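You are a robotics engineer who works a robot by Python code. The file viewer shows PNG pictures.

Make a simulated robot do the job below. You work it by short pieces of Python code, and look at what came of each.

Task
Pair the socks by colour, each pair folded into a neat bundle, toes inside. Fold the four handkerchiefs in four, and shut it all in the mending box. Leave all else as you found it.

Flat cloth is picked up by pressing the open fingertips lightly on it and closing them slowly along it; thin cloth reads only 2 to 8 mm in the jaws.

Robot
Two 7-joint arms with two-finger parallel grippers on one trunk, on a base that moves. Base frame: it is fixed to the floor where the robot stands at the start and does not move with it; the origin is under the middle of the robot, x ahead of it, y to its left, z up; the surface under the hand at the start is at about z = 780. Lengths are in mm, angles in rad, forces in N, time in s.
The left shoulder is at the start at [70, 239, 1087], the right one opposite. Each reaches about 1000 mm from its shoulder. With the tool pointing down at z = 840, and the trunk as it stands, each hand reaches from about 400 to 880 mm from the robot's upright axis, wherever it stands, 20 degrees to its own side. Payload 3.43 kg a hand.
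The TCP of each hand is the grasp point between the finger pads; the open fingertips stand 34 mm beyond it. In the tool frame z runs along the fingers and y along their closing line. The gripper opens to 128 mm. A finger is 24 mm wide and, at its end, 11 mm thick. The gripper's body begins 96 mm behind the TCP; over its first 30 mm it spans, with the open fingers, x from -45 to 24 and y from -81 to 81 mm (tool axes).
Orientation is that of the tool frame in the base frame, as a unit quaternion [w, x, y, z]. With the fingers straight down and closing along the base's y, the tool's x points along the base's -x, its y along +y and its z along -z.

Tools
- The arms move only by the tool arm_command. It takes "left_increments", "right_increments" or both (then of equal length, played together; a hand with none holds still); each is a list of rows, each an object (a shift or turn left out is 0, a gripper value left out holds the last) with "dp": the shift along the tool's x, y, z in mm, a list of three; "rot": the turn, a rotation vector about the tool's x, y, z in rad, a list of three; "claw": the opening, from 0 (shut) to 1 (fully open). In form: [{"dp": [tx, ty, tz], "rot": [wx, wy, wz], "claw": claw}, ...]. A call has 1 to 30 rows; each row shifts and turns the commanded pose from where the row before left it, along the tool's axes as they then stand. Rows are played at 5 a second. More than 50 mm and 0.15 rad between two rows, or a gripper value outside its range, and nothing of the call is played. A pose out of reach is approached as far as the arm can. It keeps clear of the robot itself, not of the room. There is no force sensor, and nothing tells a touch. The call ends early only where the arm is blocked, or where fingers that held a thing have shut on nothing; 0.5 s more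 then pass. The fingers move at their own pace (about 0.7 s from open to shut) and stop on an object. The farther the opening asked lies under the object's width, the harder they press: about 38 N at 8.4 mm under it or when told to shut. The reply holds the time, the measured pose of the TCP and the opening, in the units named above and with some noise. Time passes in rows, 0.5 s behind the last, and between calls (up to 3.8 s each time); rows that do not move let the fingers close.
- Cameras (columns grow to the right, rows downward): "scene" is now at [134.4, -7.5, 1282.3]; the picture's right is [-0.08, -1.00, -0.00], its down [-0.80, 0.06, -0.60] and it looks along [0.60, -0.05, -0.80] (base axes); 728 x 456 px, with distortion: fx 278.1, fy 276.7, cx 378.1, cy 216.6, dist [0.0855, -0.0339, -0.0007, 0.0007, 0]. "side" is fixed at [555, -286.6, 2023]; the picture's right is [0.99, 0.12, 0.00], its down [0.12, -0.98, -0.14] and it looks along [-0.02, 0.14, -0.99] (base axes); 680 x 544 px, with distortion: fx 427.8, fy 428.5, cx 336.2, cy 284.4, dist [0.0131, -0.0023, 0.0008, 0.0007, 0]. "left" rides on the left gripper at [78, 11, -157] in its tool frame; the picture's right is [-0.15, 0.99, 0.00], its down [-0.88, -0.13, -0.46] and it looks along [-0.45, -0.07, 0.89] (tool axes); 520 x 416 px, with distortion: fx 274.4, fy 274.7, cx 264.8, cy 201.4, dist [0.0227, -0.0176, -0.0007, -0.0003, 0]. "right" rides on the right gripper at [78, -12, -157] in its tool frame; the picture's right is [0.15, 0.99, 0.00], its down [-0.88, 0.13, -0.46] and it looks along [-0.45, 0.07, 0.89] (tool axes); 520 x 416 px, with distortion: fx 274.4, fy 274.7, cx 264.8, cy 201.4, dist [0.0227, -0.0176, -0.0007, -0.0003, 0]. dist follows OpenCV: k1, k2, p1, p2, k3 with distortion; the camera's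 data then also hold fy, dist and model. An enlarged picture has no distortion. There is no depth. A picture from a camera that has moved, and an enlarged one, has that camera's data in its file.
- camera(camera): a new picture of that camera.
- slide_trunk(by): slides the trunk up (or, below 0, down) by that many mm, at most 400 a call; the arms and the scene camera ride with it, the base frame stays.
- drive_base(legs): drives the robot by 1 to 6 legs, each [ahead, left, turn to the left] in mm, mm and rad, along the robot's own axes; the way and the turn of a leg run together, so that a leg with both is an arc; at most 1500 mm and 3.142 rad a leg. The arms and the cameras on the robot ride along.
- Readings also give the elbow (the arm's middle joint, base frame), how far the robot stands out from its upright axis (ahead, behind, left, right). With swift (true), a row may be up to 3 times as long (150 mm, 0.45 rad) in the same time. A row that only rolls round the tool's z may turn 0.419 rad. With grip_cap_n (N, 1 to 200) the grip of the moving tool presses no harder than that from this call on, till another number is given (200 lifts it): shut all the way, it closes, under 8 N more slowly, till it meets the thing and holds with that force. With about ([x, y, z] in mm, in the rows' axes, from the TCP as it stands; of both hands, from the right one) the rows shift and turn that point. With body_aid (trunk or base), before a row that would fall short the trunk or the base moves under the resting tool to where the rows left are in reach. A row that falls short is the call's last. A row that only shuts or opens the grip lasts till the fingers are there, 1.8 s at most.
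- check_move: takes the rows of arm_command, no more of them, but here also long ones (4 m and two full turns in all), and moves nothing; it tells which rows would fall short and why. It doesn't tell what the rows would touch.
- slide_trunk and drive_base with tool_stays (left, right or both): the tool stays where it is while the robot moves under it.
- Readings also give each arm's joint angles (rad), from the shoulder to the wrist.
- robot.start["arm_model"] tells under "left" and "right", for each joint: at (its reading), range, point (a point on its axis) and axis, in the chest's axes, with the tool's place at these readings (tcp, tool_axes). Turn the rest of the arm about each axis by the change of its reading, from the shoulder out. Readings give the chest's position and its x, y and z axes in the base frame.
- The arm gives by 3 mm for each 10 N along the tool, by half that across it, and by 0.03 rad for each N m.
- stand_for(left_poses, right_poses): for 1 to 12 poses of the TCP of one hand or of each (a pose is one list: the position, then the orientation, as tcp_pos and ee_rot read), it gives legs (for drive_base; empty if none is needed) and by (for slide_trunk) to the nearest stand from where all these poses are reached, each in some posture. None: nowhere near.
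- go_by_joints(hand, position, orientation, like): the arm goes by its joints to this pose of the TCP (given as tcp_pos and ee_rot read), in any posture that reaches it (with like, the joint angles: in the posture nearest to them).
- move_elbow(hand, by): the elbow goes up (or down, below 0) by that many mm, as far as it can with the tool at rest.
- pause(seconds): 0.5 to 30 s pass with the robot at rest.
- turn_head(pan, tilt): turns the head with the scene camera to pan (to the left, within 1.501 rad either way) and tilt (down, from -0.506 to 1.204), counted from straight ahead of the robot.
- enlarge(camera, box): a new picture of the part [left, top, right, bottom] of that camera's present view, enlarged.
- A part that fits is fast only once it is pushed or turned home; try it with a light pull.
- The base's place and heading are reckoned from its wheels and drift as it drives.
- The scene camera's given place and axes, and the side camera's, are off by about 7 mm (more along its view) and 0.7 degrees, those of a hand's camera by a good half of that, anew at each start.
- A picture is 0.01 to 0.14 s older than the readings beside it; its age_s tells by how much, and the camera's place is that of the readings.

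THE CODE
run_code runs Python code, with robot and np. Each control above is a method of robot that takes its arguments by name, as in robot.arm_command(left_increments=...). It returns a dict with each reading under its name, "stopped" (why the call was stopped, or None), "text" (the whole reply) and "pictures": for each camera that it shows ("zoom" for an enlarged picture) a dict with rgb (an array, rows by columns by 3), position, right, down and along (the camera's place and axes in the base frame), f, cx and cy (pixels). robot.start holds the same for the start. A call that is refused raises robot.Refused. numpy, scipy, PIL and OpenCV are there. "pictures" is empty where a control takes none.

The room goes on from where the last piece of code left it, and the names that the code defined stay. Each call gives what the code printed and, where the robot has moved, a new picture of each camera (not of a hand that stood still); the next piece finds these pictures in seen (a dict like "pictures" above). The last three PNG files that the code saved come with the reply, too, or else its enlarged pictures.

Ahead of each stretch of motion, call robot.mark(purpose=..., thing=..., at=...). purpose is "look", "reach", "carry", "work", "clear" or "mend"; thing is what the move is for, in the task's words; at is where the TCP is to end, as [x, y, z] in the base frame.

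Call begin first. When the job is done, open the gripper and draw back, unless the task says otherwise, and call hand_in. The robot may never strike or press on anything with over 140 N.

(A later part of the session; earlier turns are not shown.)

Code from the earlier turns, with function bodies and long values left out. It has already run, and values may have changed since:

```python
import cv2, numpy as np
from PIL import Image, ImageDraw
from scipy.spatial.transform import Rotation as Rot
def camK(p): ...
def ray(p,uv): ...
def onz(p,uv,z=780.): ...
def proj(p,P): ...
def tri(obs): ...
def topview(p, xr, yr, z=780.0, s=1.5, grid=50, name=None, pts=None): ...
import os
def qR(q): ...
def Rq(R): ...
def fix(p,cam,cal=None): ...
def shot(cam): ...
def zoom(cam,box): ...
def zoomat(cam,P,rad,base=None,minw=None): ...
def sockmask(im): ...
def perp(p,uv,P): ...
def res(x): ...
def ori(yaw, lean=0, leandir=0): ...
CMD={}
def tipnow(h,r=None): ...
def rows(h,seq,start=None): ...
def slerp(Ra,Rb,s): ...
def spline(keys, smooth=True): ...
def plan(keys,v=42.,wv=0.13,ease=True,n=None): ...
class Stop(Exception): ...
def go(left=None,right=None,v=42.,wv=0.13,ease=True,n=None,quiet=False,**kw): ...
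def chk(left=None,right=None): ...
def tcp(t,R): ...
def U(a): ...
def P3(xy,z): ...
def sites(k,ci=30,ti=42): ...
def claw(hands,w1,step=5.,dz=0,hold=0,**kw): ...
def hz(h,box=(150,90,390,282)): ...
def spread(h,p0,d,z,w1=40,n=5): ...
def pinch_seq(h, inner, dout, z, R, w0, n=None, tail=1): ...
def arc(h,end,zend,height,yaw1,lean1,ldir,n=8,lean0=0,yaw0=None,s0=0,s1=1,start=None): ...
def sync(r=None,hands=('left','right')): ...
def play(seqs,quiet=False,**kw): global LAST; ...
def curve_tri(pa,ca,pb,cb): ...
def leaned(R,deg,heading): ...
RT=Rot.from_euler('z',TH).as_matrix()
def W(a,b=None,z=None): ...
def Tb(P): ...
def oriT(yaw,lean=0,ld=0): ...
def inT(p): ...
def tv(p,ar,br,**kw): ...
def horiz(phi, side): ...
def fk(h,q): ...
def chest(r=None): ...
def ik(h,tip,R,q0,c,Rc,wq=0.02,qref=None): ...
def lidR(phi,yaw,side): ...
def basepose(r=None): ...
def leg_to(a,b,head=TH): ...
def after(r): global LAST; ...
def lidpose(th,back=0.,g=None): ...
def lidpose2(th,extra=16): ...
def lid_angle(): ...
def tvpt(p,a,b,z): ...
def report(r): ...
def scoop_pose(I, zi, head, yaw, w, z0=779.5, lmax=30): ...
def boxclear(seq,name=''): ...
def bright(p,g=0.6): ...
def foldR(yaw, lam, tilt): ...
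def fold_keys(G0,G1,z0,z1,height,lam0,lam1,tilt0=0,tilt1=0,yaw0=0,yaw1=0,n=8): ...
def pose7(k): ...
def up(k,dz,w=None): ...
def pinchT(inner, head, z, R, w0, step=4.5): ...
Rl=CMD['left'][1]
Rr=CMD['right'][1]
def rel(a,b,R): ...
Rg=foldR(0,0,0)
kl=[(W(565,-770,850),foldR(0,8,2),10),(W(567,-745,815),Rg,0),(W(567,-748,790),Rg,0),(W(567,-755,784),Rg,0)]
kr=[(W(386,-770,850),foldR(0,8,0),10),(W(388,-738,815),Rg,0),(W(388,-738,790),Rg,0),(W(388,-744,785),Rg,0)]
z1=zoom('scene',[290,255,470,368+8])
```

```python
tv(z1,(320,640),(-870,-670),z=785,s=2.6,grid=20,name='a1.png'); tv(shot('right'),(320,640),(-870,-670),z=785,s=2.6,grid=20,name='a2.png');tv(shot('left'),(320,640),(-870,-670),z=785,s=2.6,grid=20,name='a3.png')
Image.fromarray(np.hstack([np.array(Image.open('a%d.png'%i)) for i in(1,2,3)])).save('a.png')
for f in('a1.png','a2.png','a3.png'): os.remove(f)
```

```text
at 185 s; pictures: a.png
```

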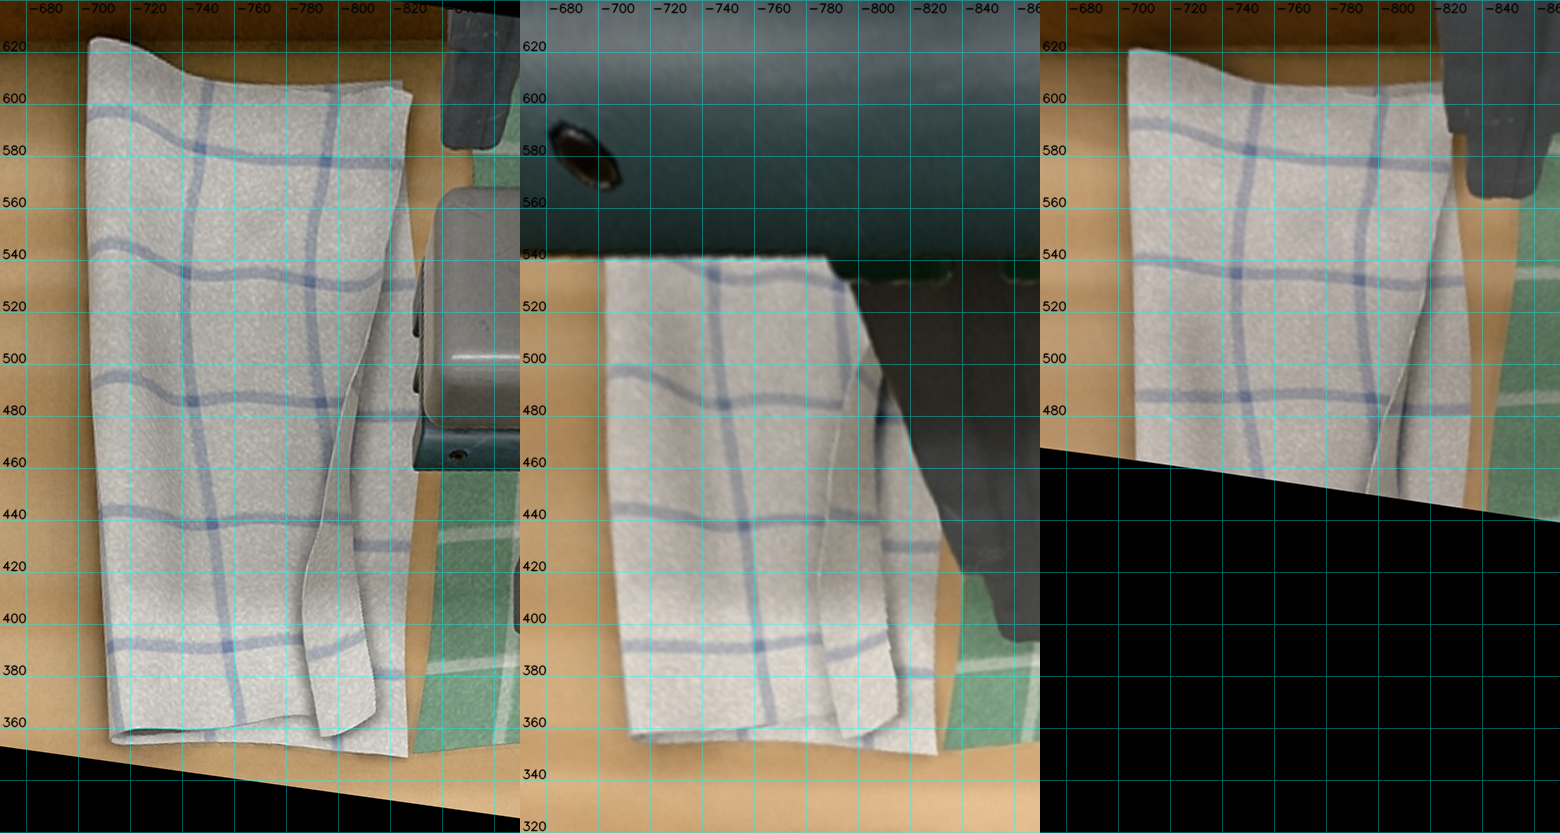

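```python
kl=[(W(550,-780,900),None,20),(W(540,-560,950),None,30),(W(530,-430,950),None,30)]
kr=[(W(400,-850,835),None,0),(W(450,-795,825),None,0),(W(484,-778,800),None,0)]
r=go(left=kl,right=kr)
r=go(right=[(W(484,-779,787),None,0),(W(480,-790,784.5),None,0),(W(465,-806,784.5),None,0),(W(430,-815,784.5),None,0),(W(385,-825,784.5),None,0),(W(362,-832,785.5),None,0),(W(365,-845,815),None,0)],v=14)
z1=zoom('scene',[290,255,470,368+8]); b=hz('right',(200,80,460,288))
```

```text
t=189.3 | l T[ 529.4 -429.2  949.4] err [-0.6  0.8 -0.6] 0.2deg w=30.0 | r T[ 484.1 -776.8  800.5] err [0.1 1.2 0.5] 0.3deg w=0.0 
t=192.7 | l T[ 529.3 -429.5  949.4] err [-0.7  0.5 -0.6] 0.2deg w=30.0 | r T[ 365.  -843.9  815.2] err [0.  1.1 0.2] 0.3deg w=0.0
at 193 s; pictures: scene, right, left, side, 346_zoom.png, 347_zoom.png
```

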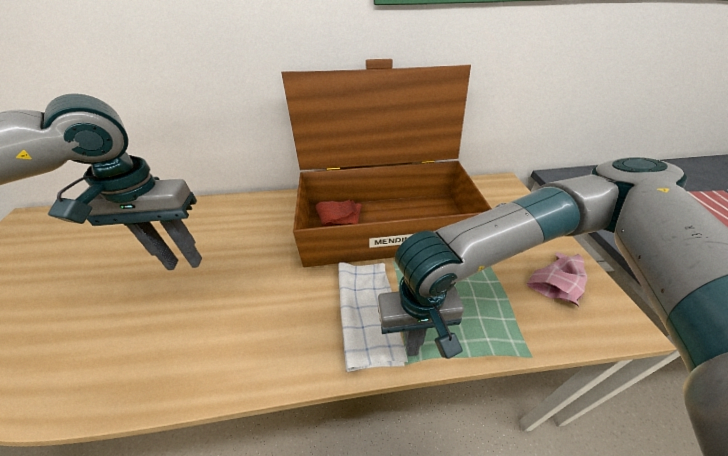

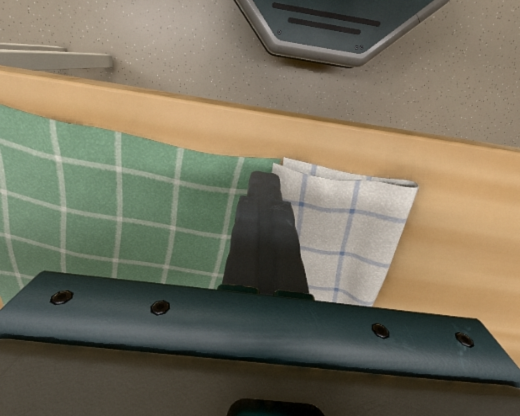

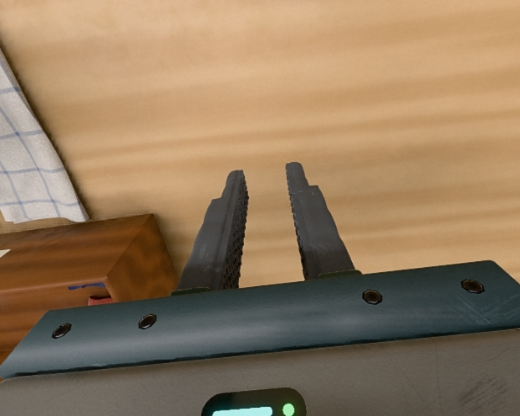

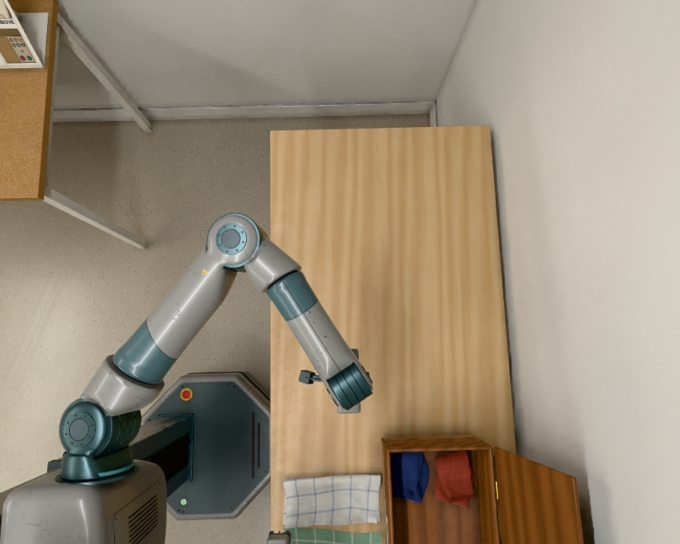

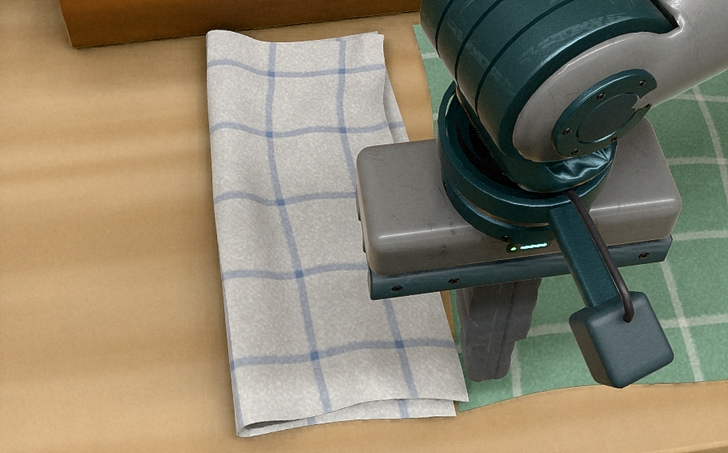

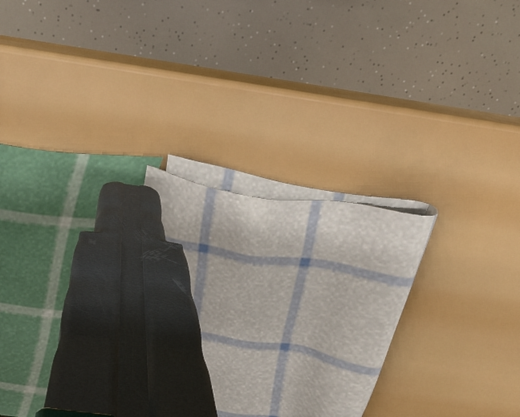

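```python
def vee(h,lam,lead=0,yaw=0):
    # closing line along a; the hand leans outward by lam; lead>0: fingers point toward +a
    s=1 if h=='left' else -1
    return RT@Rot.from_euler('z',yaw,degrees=True).as_matrix()@Rot.from_euler('y',-lead,degrees=True).as_matrix()@ori(90*s,lam,-90*s)
for lam in(18,21,24,28):
    L=[(W(500,-560,900),slerp(oriT(0),vee('left',lam),.5),36),(W(486,-700,830),vee('left',lam),36),(W(486,-723,784),vee('left',lam),36),(W(486,-723,1060),vee('left',lam),0)]
    Rr=[(W(430,-900,880),slerp(oriT(0),vee('right',lam),.5),36),(W(483,-830,830),vee('right',lam),36),(W(483,-805,784),vee('right',lam),36),(W(483,-805,1060),vee('right',lam),0)]
    for a,z,ld in((850,1060,15),(850,915,15),(735,797,5)):
        L.append((W(a,-855+41,z),vee('left',lam,ld),0)); Rr.append((W(a,-855-41,z),vee('right',lam,ld),0))
    print(lam); chk(left=L,right=Rr); boxclear(L); boxclear(Rr)
```

```text
18
left hand would fall short: row 5 (row 5: the arm is stretched; short by 10.0 mm and 0.0 rad; another posture of the arm reaches the last pose; with body_aid the robot looks for a place from which the rows are in reach)
 clearance to box 10, body over table 114
 clearance to box 10, body over table 114
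21
left hand would fall short: row 5 (row 5: the arm is stretched; short by 6.0 mm and 0.0 rad; another posture of the arm reaches the last pose; with body_aid the robot looks for a place from which the rows are in reach)
 clearance to box 10, body over table 109
 clearance to box 10, body over table 109
24
every row is in reach
 clearance to box 10, body over table 104
 clearance to box 10, body over table 104
28
every row is in reach
 clearance to box 9, body over table 98
 clearance to box 9, body over table 98
at 193 s; pictures: scene, side
```

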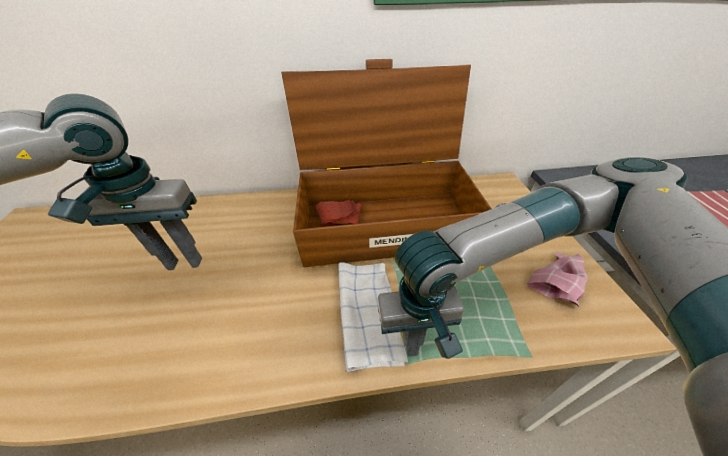

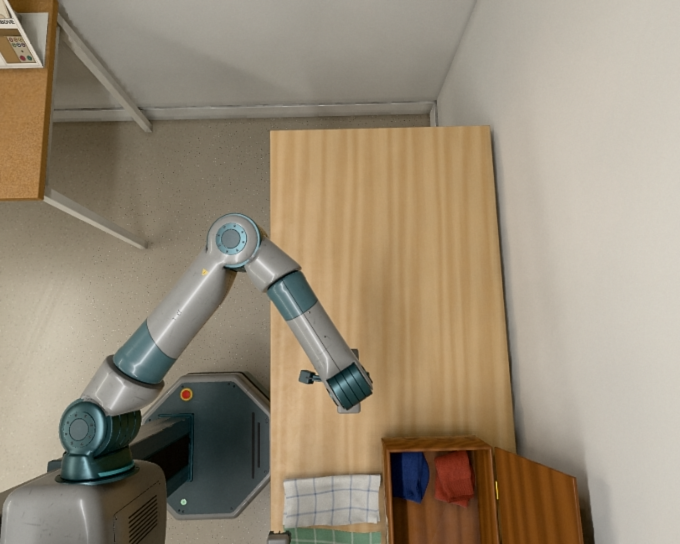

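```python
LAM=23
robot.mark(purpose="reach", thing="the middle of the white handkerchief", at=tcp(W(486,-723,785),vee('left',LAM)))
L=[(W(505,-570,890),slerp(oriT(0),vee('left',LAM),.55),36),(W(486,-690,835),vee('left',LAM),36),(W(486,-716,803),vee('left',LAM),36)]
Rr=[(W(425,-880,865),slerp(oriT(0),vee('right',LAM),.55),36),(W(483,-840,835),vee('right',LAM),36),(W(483,-812,803),vee('right',LAM),36)]
r=go(left=L,right=Rr)
z1=zoom('scene',[290,215,470,378]); 
tv(shot('left'),(400,570),(-860,-680),z=783,s=3,grid=20,name='a1.png'); tv(shot('right'),(400,570),(-860,-680),z=783,s=3,grid=20,name='a2.png')
def cat(names,out):
    ims=[np.array(Image.open(n)) for n in names]; H=max(i.shape[0] for i in ims)
    Image.fromarray(np.hstack([np.pad(i,((0,H-i.shape[0]),(0,4),(0,0))) for i in ims])).save(out)
    for n in names: os.remove(n)
cat(['a1.png','a2.png'],'a.png'); Image.fromarray(z1['rgb']).save('b.png')
```

```text
t=197.1 | l T[ 486.2 -715.3  803.2] err [0.2 0.7 0.2] 0.2deg w=36.0 | r T[ 482.8 -812.1  803. ] err [-0.2 -0.1 -0. ] 0.2deg w=34.2
at 197 s; pictures: scene, right, left, side, a.png, b.png
```

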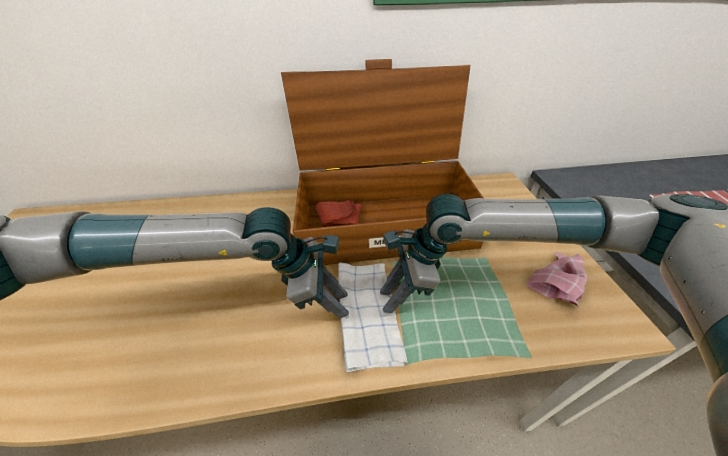

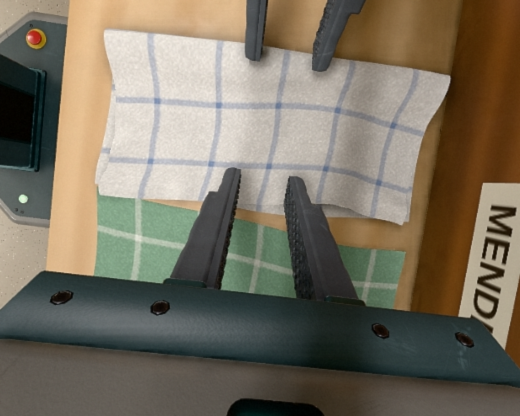

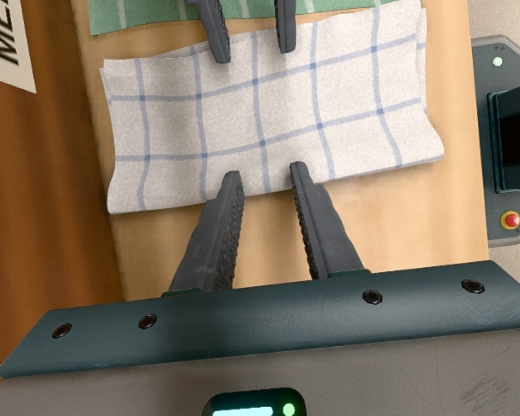

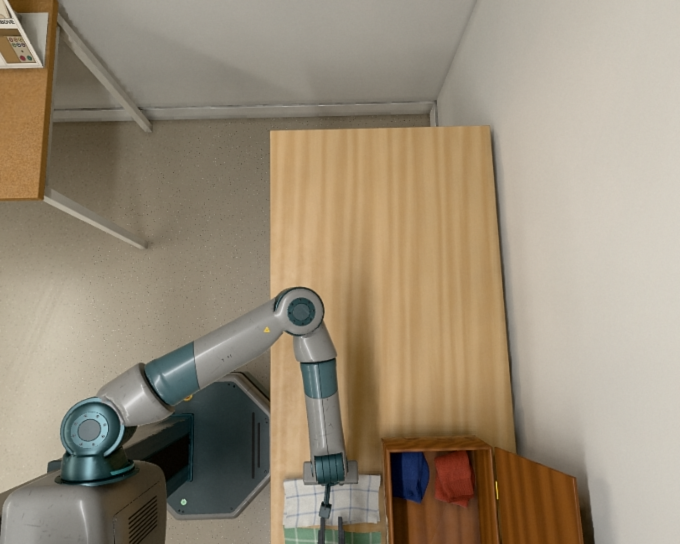

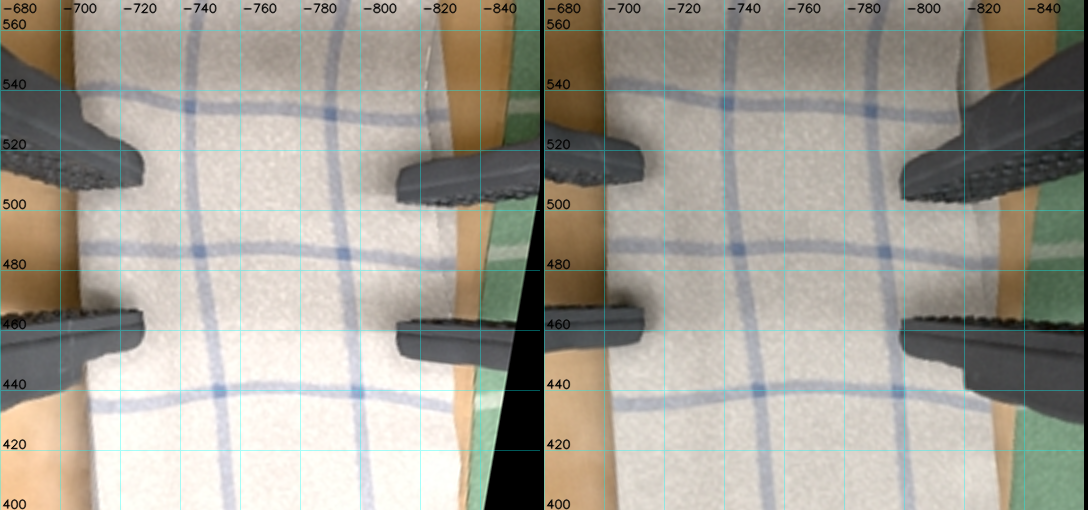

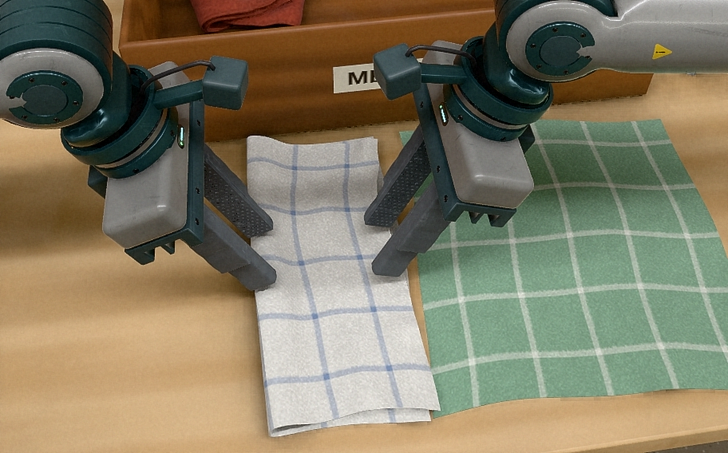

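```python
LAM=19; VL=vee('left',LAM); VR=vee('right',LAM)
r=go(left=[(W(486,-725,792),VL,38),(W(486,-725,783),VL,38)],right=[(W(484,-808,792),VR,38),(W(484,-808,783.8),VR,38)],v=9)
r=claw(('left','right'),0,4.8)
z1=zoom('scene',[305,255,440,375]); a=hz('left',(110,0,450,272)); b=hz('right',(110,0,450,272))
```

```text
t=198.9 | l T[ 486.  -724.5  785.1] err [-0.   0.5  2.1] 0.1deg w=35.8 | r T[ 484.4 -808.1  786.3] err [ 0.4 -0.1  2.5] 0.2deg w=37.2 
t=206.2 | l T[ 485.7 -724.4  785.2] err [-0.3  0.6  2.2] 0.2deg w=2.9 | r T[ 484.2 -807.9  786.1] err [0.2 0.1 2.3] 0.2deg w=1.8
at 206 s; pictures: scene, right, left, side, 361_zoom.png, 362_zoom.png, 363_zoom.png
```

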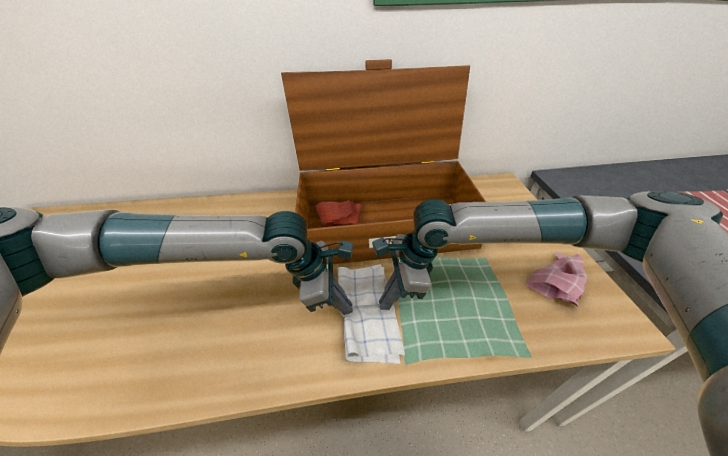

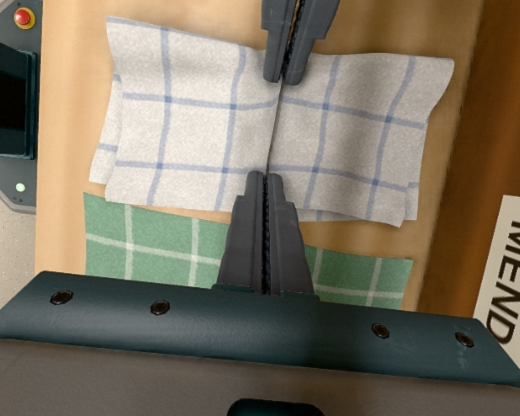

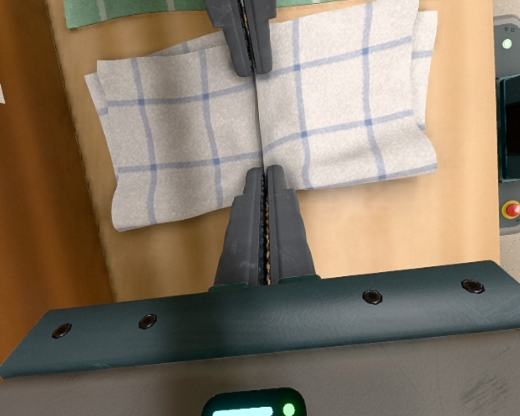

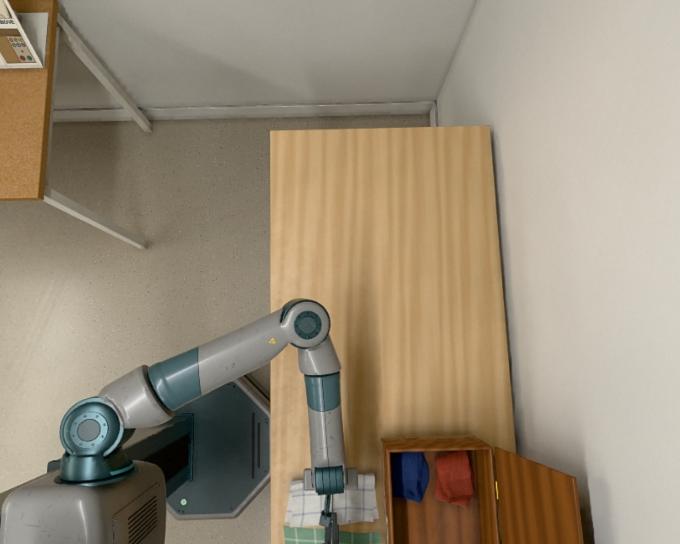

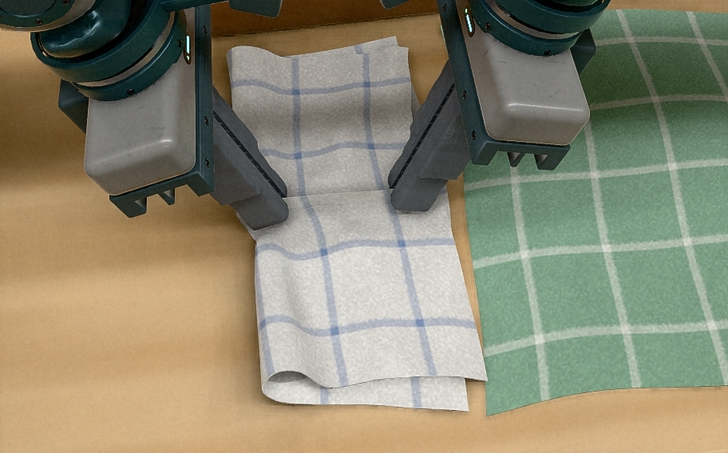

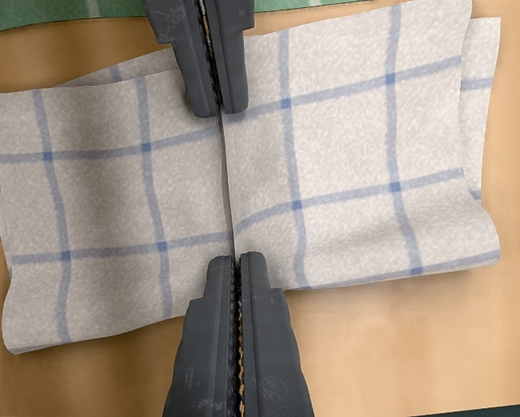

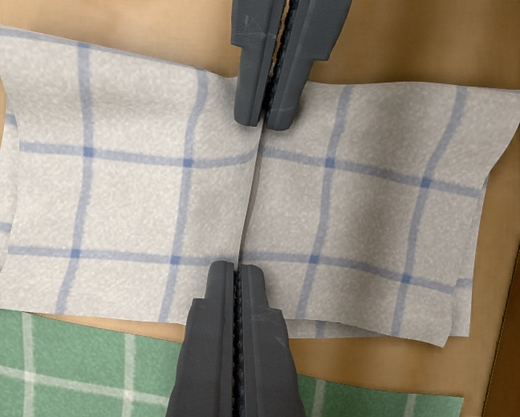

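```python
robot.mark(purpose="work", thing="fold the white handkerchief in four", at=tcp(W(486,-725,930),VL))
r=go(left=[(W(486,-725,820),VL,0)],right=[(W(484,-808,821),VR,0)],v=14)
z1=zoom('scene',[305,255,440,375]); b=hz('right',(110,0,450,272)); zs=zoom('side',[275,460,385,544])
```

```text
t=207.6 | l T[ 486.3 -724.6  819.8] err [ 0.3  0.4 -0.2] 0.1deg w=2.1 | r T[ 483.9 -808.3  820.8] err [-0.1 -0.3 -0.2] 0.2deg w=1.8
at 208 s; pictures: scene, right, left, side, 366_zoom.png, 367_zoom.png, 368_zoom.png
```

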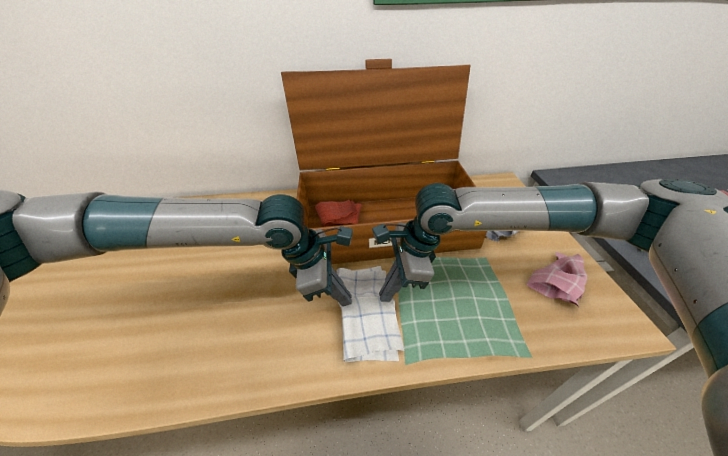

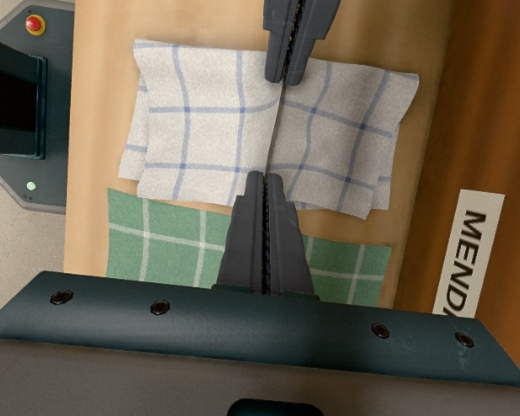

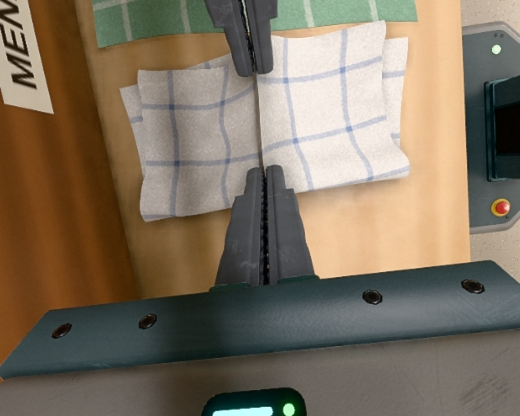

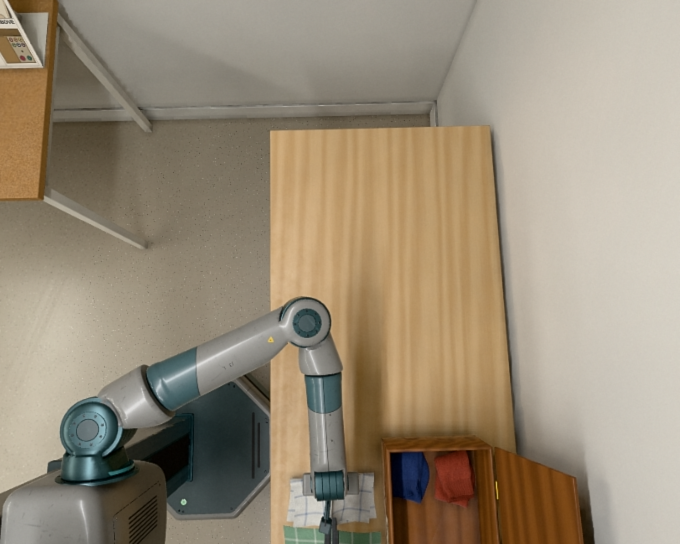

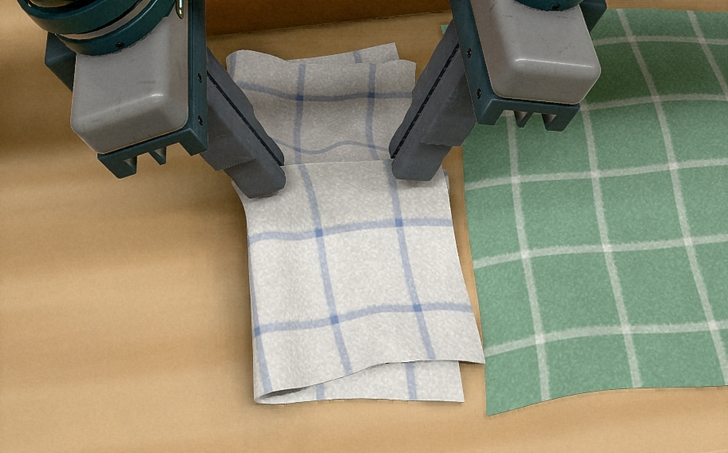

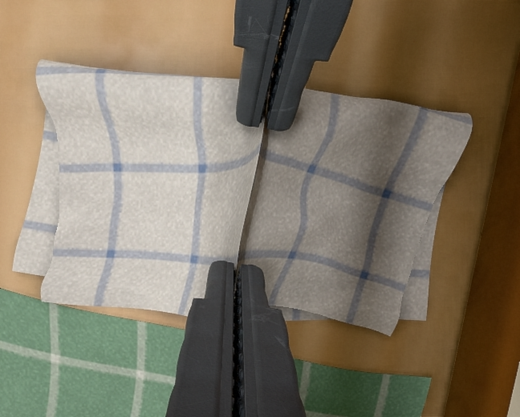

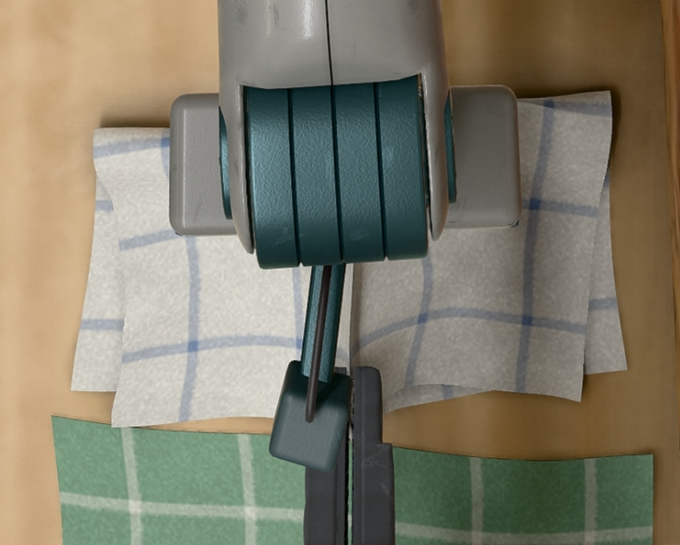

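```python
robot.mark(purpose="mend", thing="the white handkerchief", at=tcp(W(486,-725,784),VL))
r=go(left=[(W(486,-725,792),VL,0),(W(486,-725,784),VL,0)],right=[(W(484,-808,793),VR,0),(W(484,-808,785),VR,0)],v=14)
ws=[8,15,22,29,35,40]
r=play({'left':[(W(486,-725+0.05*(i%2),784),VL,w) for i,w in enumerate(ws)],'right':[(W(484,-808+0.05*(i%2),785),VR,w) for i,w in enumerate(ws)]})
r=go(left=[(W(486,-722,800),VL,40),(W(450,-712,830),VL,40)],right=[(W(484,-811,800),VR,40),(W(450,-820,830),VR,40)],v=25)
z1=zoom('scene',[305,255,440,375]); 
tv(shot('left'),(330,630),(-860,-680),z=782,s=2.6,grid=20,name='a1.png'); tv(shot('right'),(330,630),(-860,-680),z=782,s=2.6,grid=20,name='a2.png'); tv(z1,(330,630),(-860,-680),z=782,s=2.6,grid=20,name='a3.png')
cat(['a1.png','a2.png','a3.png'],'a.png'); Image.fromarray(z1['rgb']).save('b.png')
```

```text
t=209.1 | l T[ 486.  -724.8  785.4] err [-0.   0.2  1.4] 0.3deg w=1.8 | r T[ 483.9 -807.7  786.4] err [-0.1  0.3  1.4] 0.2deg w=1.8 
t=220.4 | l T[ 486.2 -724.6  785.2] err [0.2 0.3 1.2] 0.3deg w=39.2 | r T[ 483.7 -808.2  786.3] err [-0.3 -0.3  1.3] 0.4deg w=40.0 
t=221.9 | l T[ 450.7 -711.4  830. ] err [ 0.7  0.6 -0. ] 0.4deg w=39.5 | r T[ 450.4 -819.8  830.2] err [0.4 0.2 0.2] 0.5deg w=40.3
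at 222 s; pictures: scene, right, left, side, a.png, b.png
```

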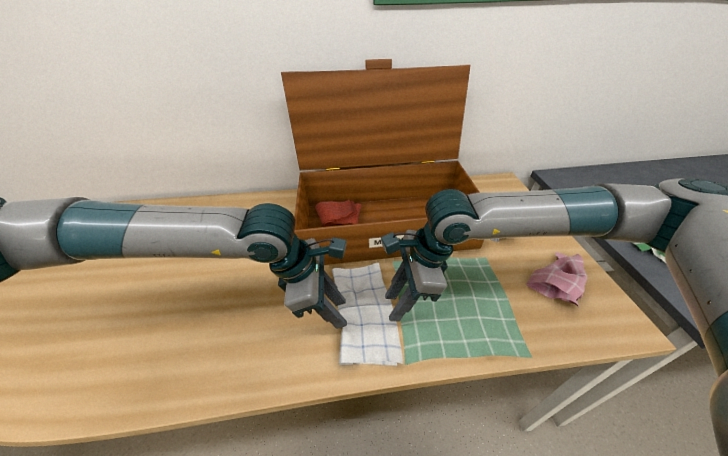

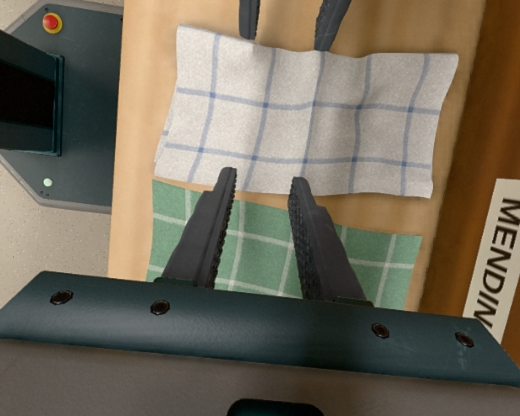

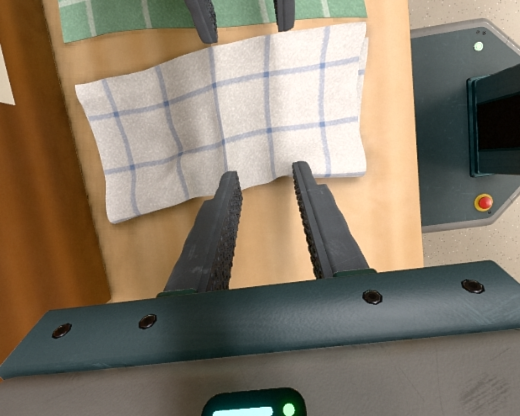

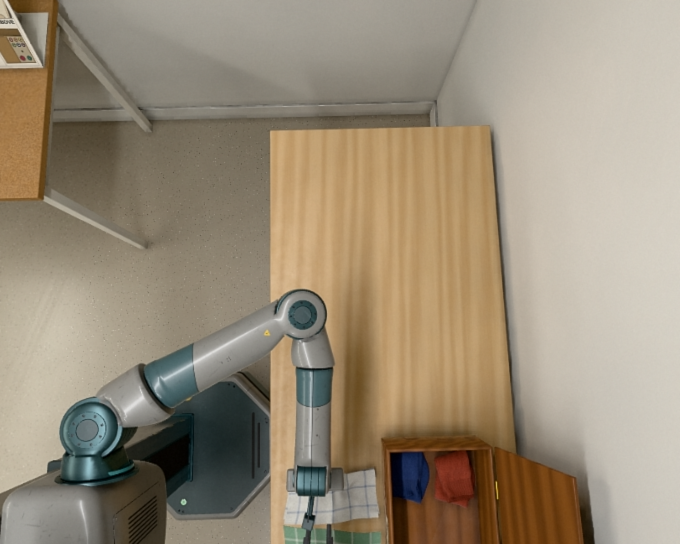

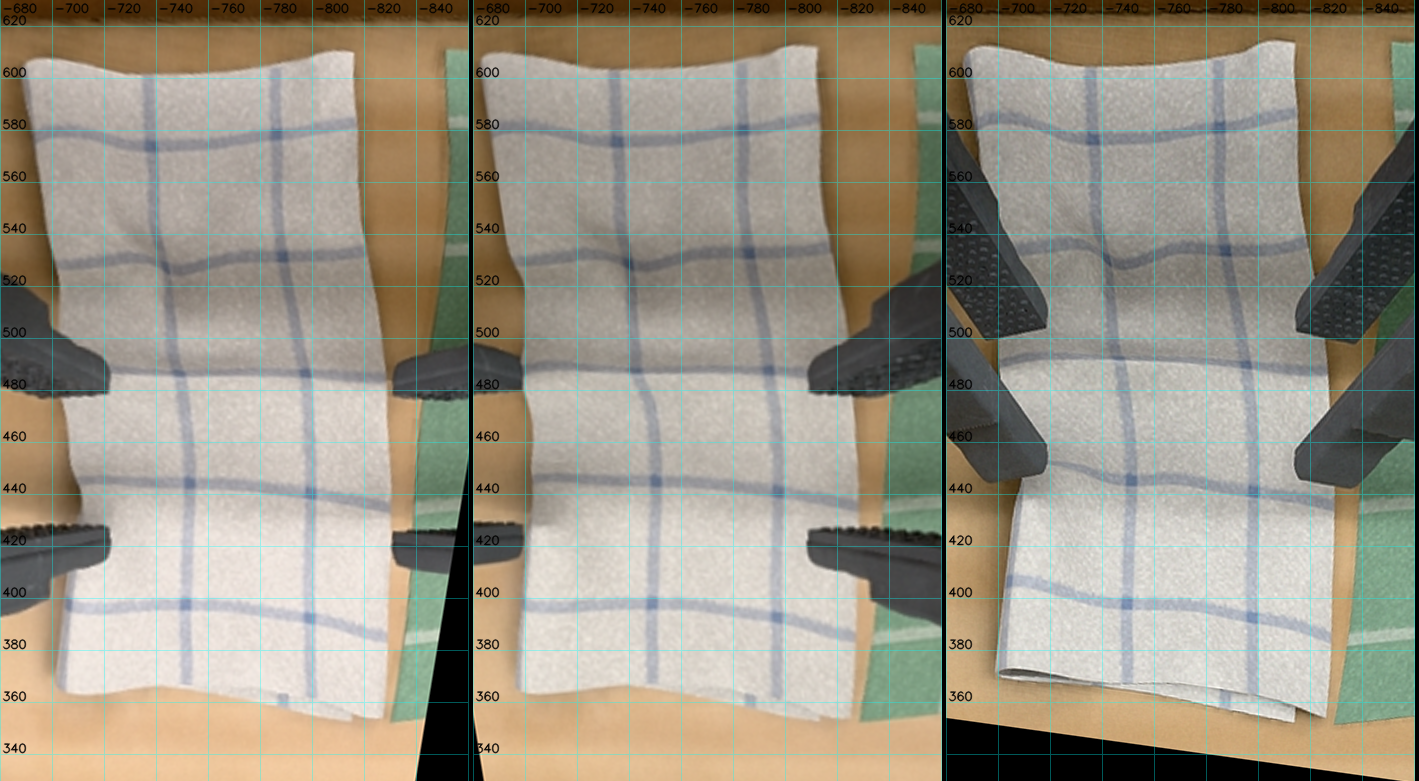

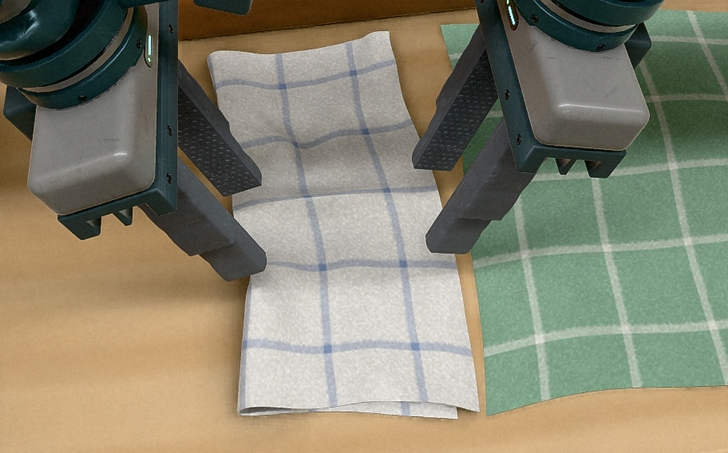

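```python
def edge_pose(h,I,w,lam,head,t,zc,sep=0):
    # I: inner finger's face (table coords); head: outer->inner (near 0); lam: outward lean; t: stack thickness; zc: commanded height of the table contact
    lead=np.degrees(np.arcsin(t/(w+10))); lead=min(lead,4+t); R=vee(h,lam,lead,head)
    c=P3(np.array(I)-U(head)*w/2,zc+12*np.sin(np.radians(lam))+(w/2+11)*np.sin(np.radians(lead)))
    return (W(c),R,w)
def edge_seq(h,I,w0,lam,head,t,zc,n=7):
    s=[edge_pose(h,I,w,lam,head,t,zc) for w in np.linspace(w0,4,n+1)]
    return s+[(s[-1][0]+[0,0,0.6],s[-1][1],0)]
SL=edge_seq('left',(395,-722),34,40,0,1.2,777.0); SR=edge_seq('right',(388,-801),36,0,-8,1.2,777.3)
robot.mark(purpose="reach", thing="the white handkerchief's near end", at=tcp(*SR[0][:2]))
L=[(W(410,-700,822),slerp(VL,SL[0][1],.8),34),up(SL[0],14)]; Rr=[(W(405,-810,822),slerp(VR,SR[0][1],.4),36),up(SR[0],14)]
chk(left=L+SL[::4],right=Rr+SR[::4])
r=go(left=L,right=Rr)
z1=zoom('scene',[270,270,450,382]); 
tv(shot('left'),(330,430),(-860,-680),z=782,s=3.5,grid=20,name='a1.png'); tv(shot('right'),(330,430),(-860,-680),z=782,s=3.5,grid=20,name='a2.png')
cat(['a1.png','a2.png'],'a.png'); Image.fromarray(z1['rgb']).save('b.png')
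```

```text
every row is in reach
t=224.3 | l T[ 378.4 -720.7  799.5] err [0.4 1.3 0. ] 0.1deg w=33.5 | r T[ 370.1 -797.4  792.7] err [-0.1  1.1  0.7] 0.3deg w=37.2
at 224 s; pictures: scene, right, left, side, a.png, b.png
```

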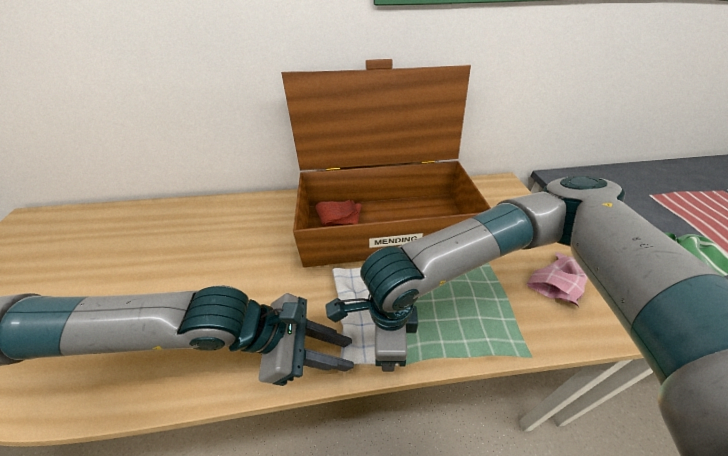

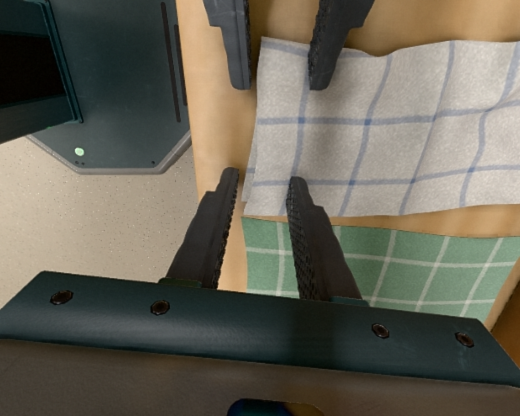

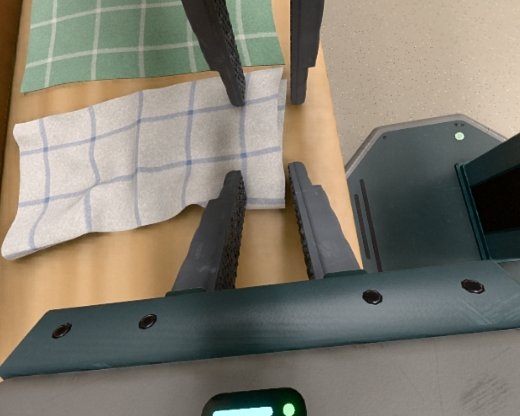

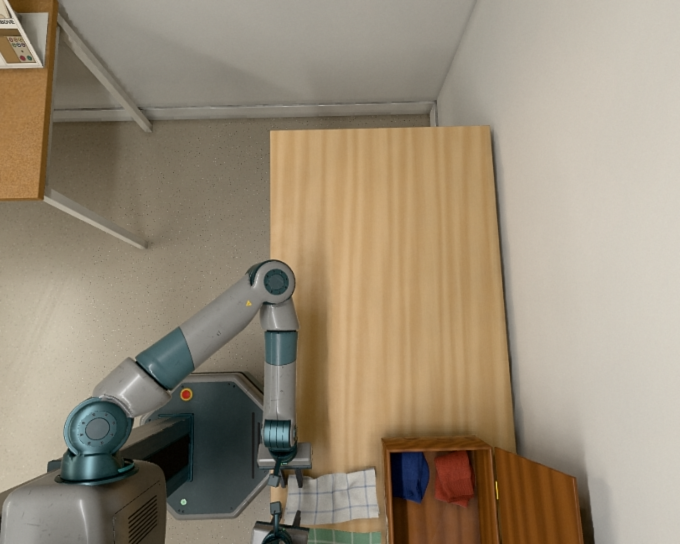

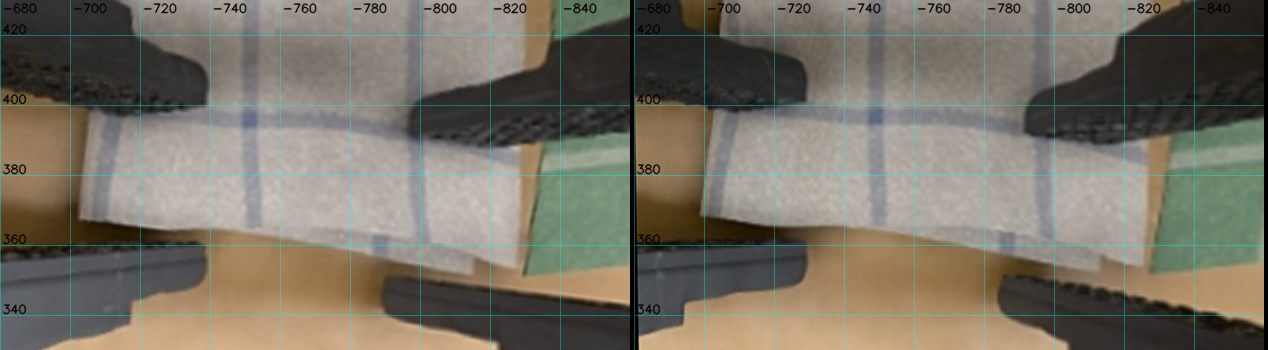

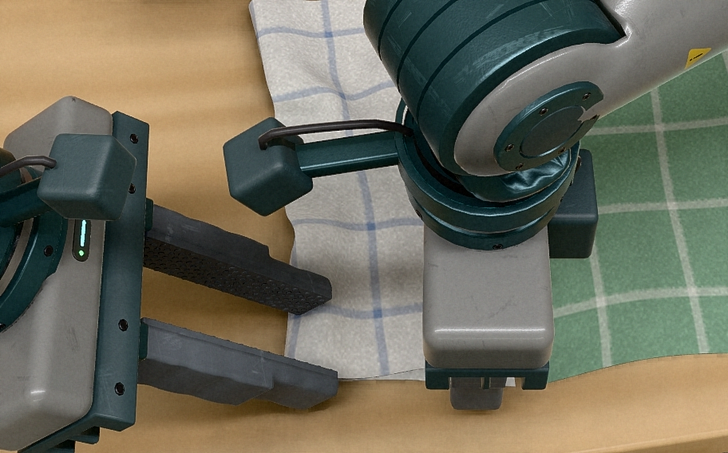

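```python
r=play({'left':[up(SL[0],7),up(SL[0],2),SL[0]],'right':[up(SR[0],7),up(SR[0],2),SR[0]]})
r=play({'left':SL[1:5],'right':SR[1:5]})
a0=hz('left',(170,20,390,240)); b0=hz('right',(170,20,390,240))
r=play({'left':SL[5:],'right':SR[5:]})
a=hz('left',(170,20,390,240)); b=hz('right',(170,20,390,240))
def side_by_side(ps,name):
    H=max(p['rgb'].shape[0] for p in ps); Image.fromarray(np.hstack([np.pad(p['rgb'],((0,H-p['rgb'].shape[0]),(0,4),(0,0))) for p in ps])).save(name)
side_by_side([a0,b0],'a.png'); side_by_side([a,b],'b.png')
```

```text
t=225.4 | l T[ 377.8 -721.9  788.7] err [-0.2  0.1  3.3] 0.5deg w=33.5 | r T[ 369.7 -797.5  781.4] err [-0.4  1.   3.4] 0.3deg w=37.2 
t=226.6 | l T[ 385.4 -722.   788.7] err [-1.2  0.   3.2] 0.5deg w=16.1 | r T[ 378.5 -798.8  781.5] err [-0.7  1.   3.4] 0.3deg w=16.7 
t=228.1 | l T[ 392.2 -722.4  789.1] err [-0.8 -0.4  2.7] 0.3deg w=2.4 | r T[ 385.4 -799.1  781.7] err [-0.6  1.6  2.7] 0.2deg w=2.2
at 228 s; pictures: scene, right, left, side, a.png, b.png
```

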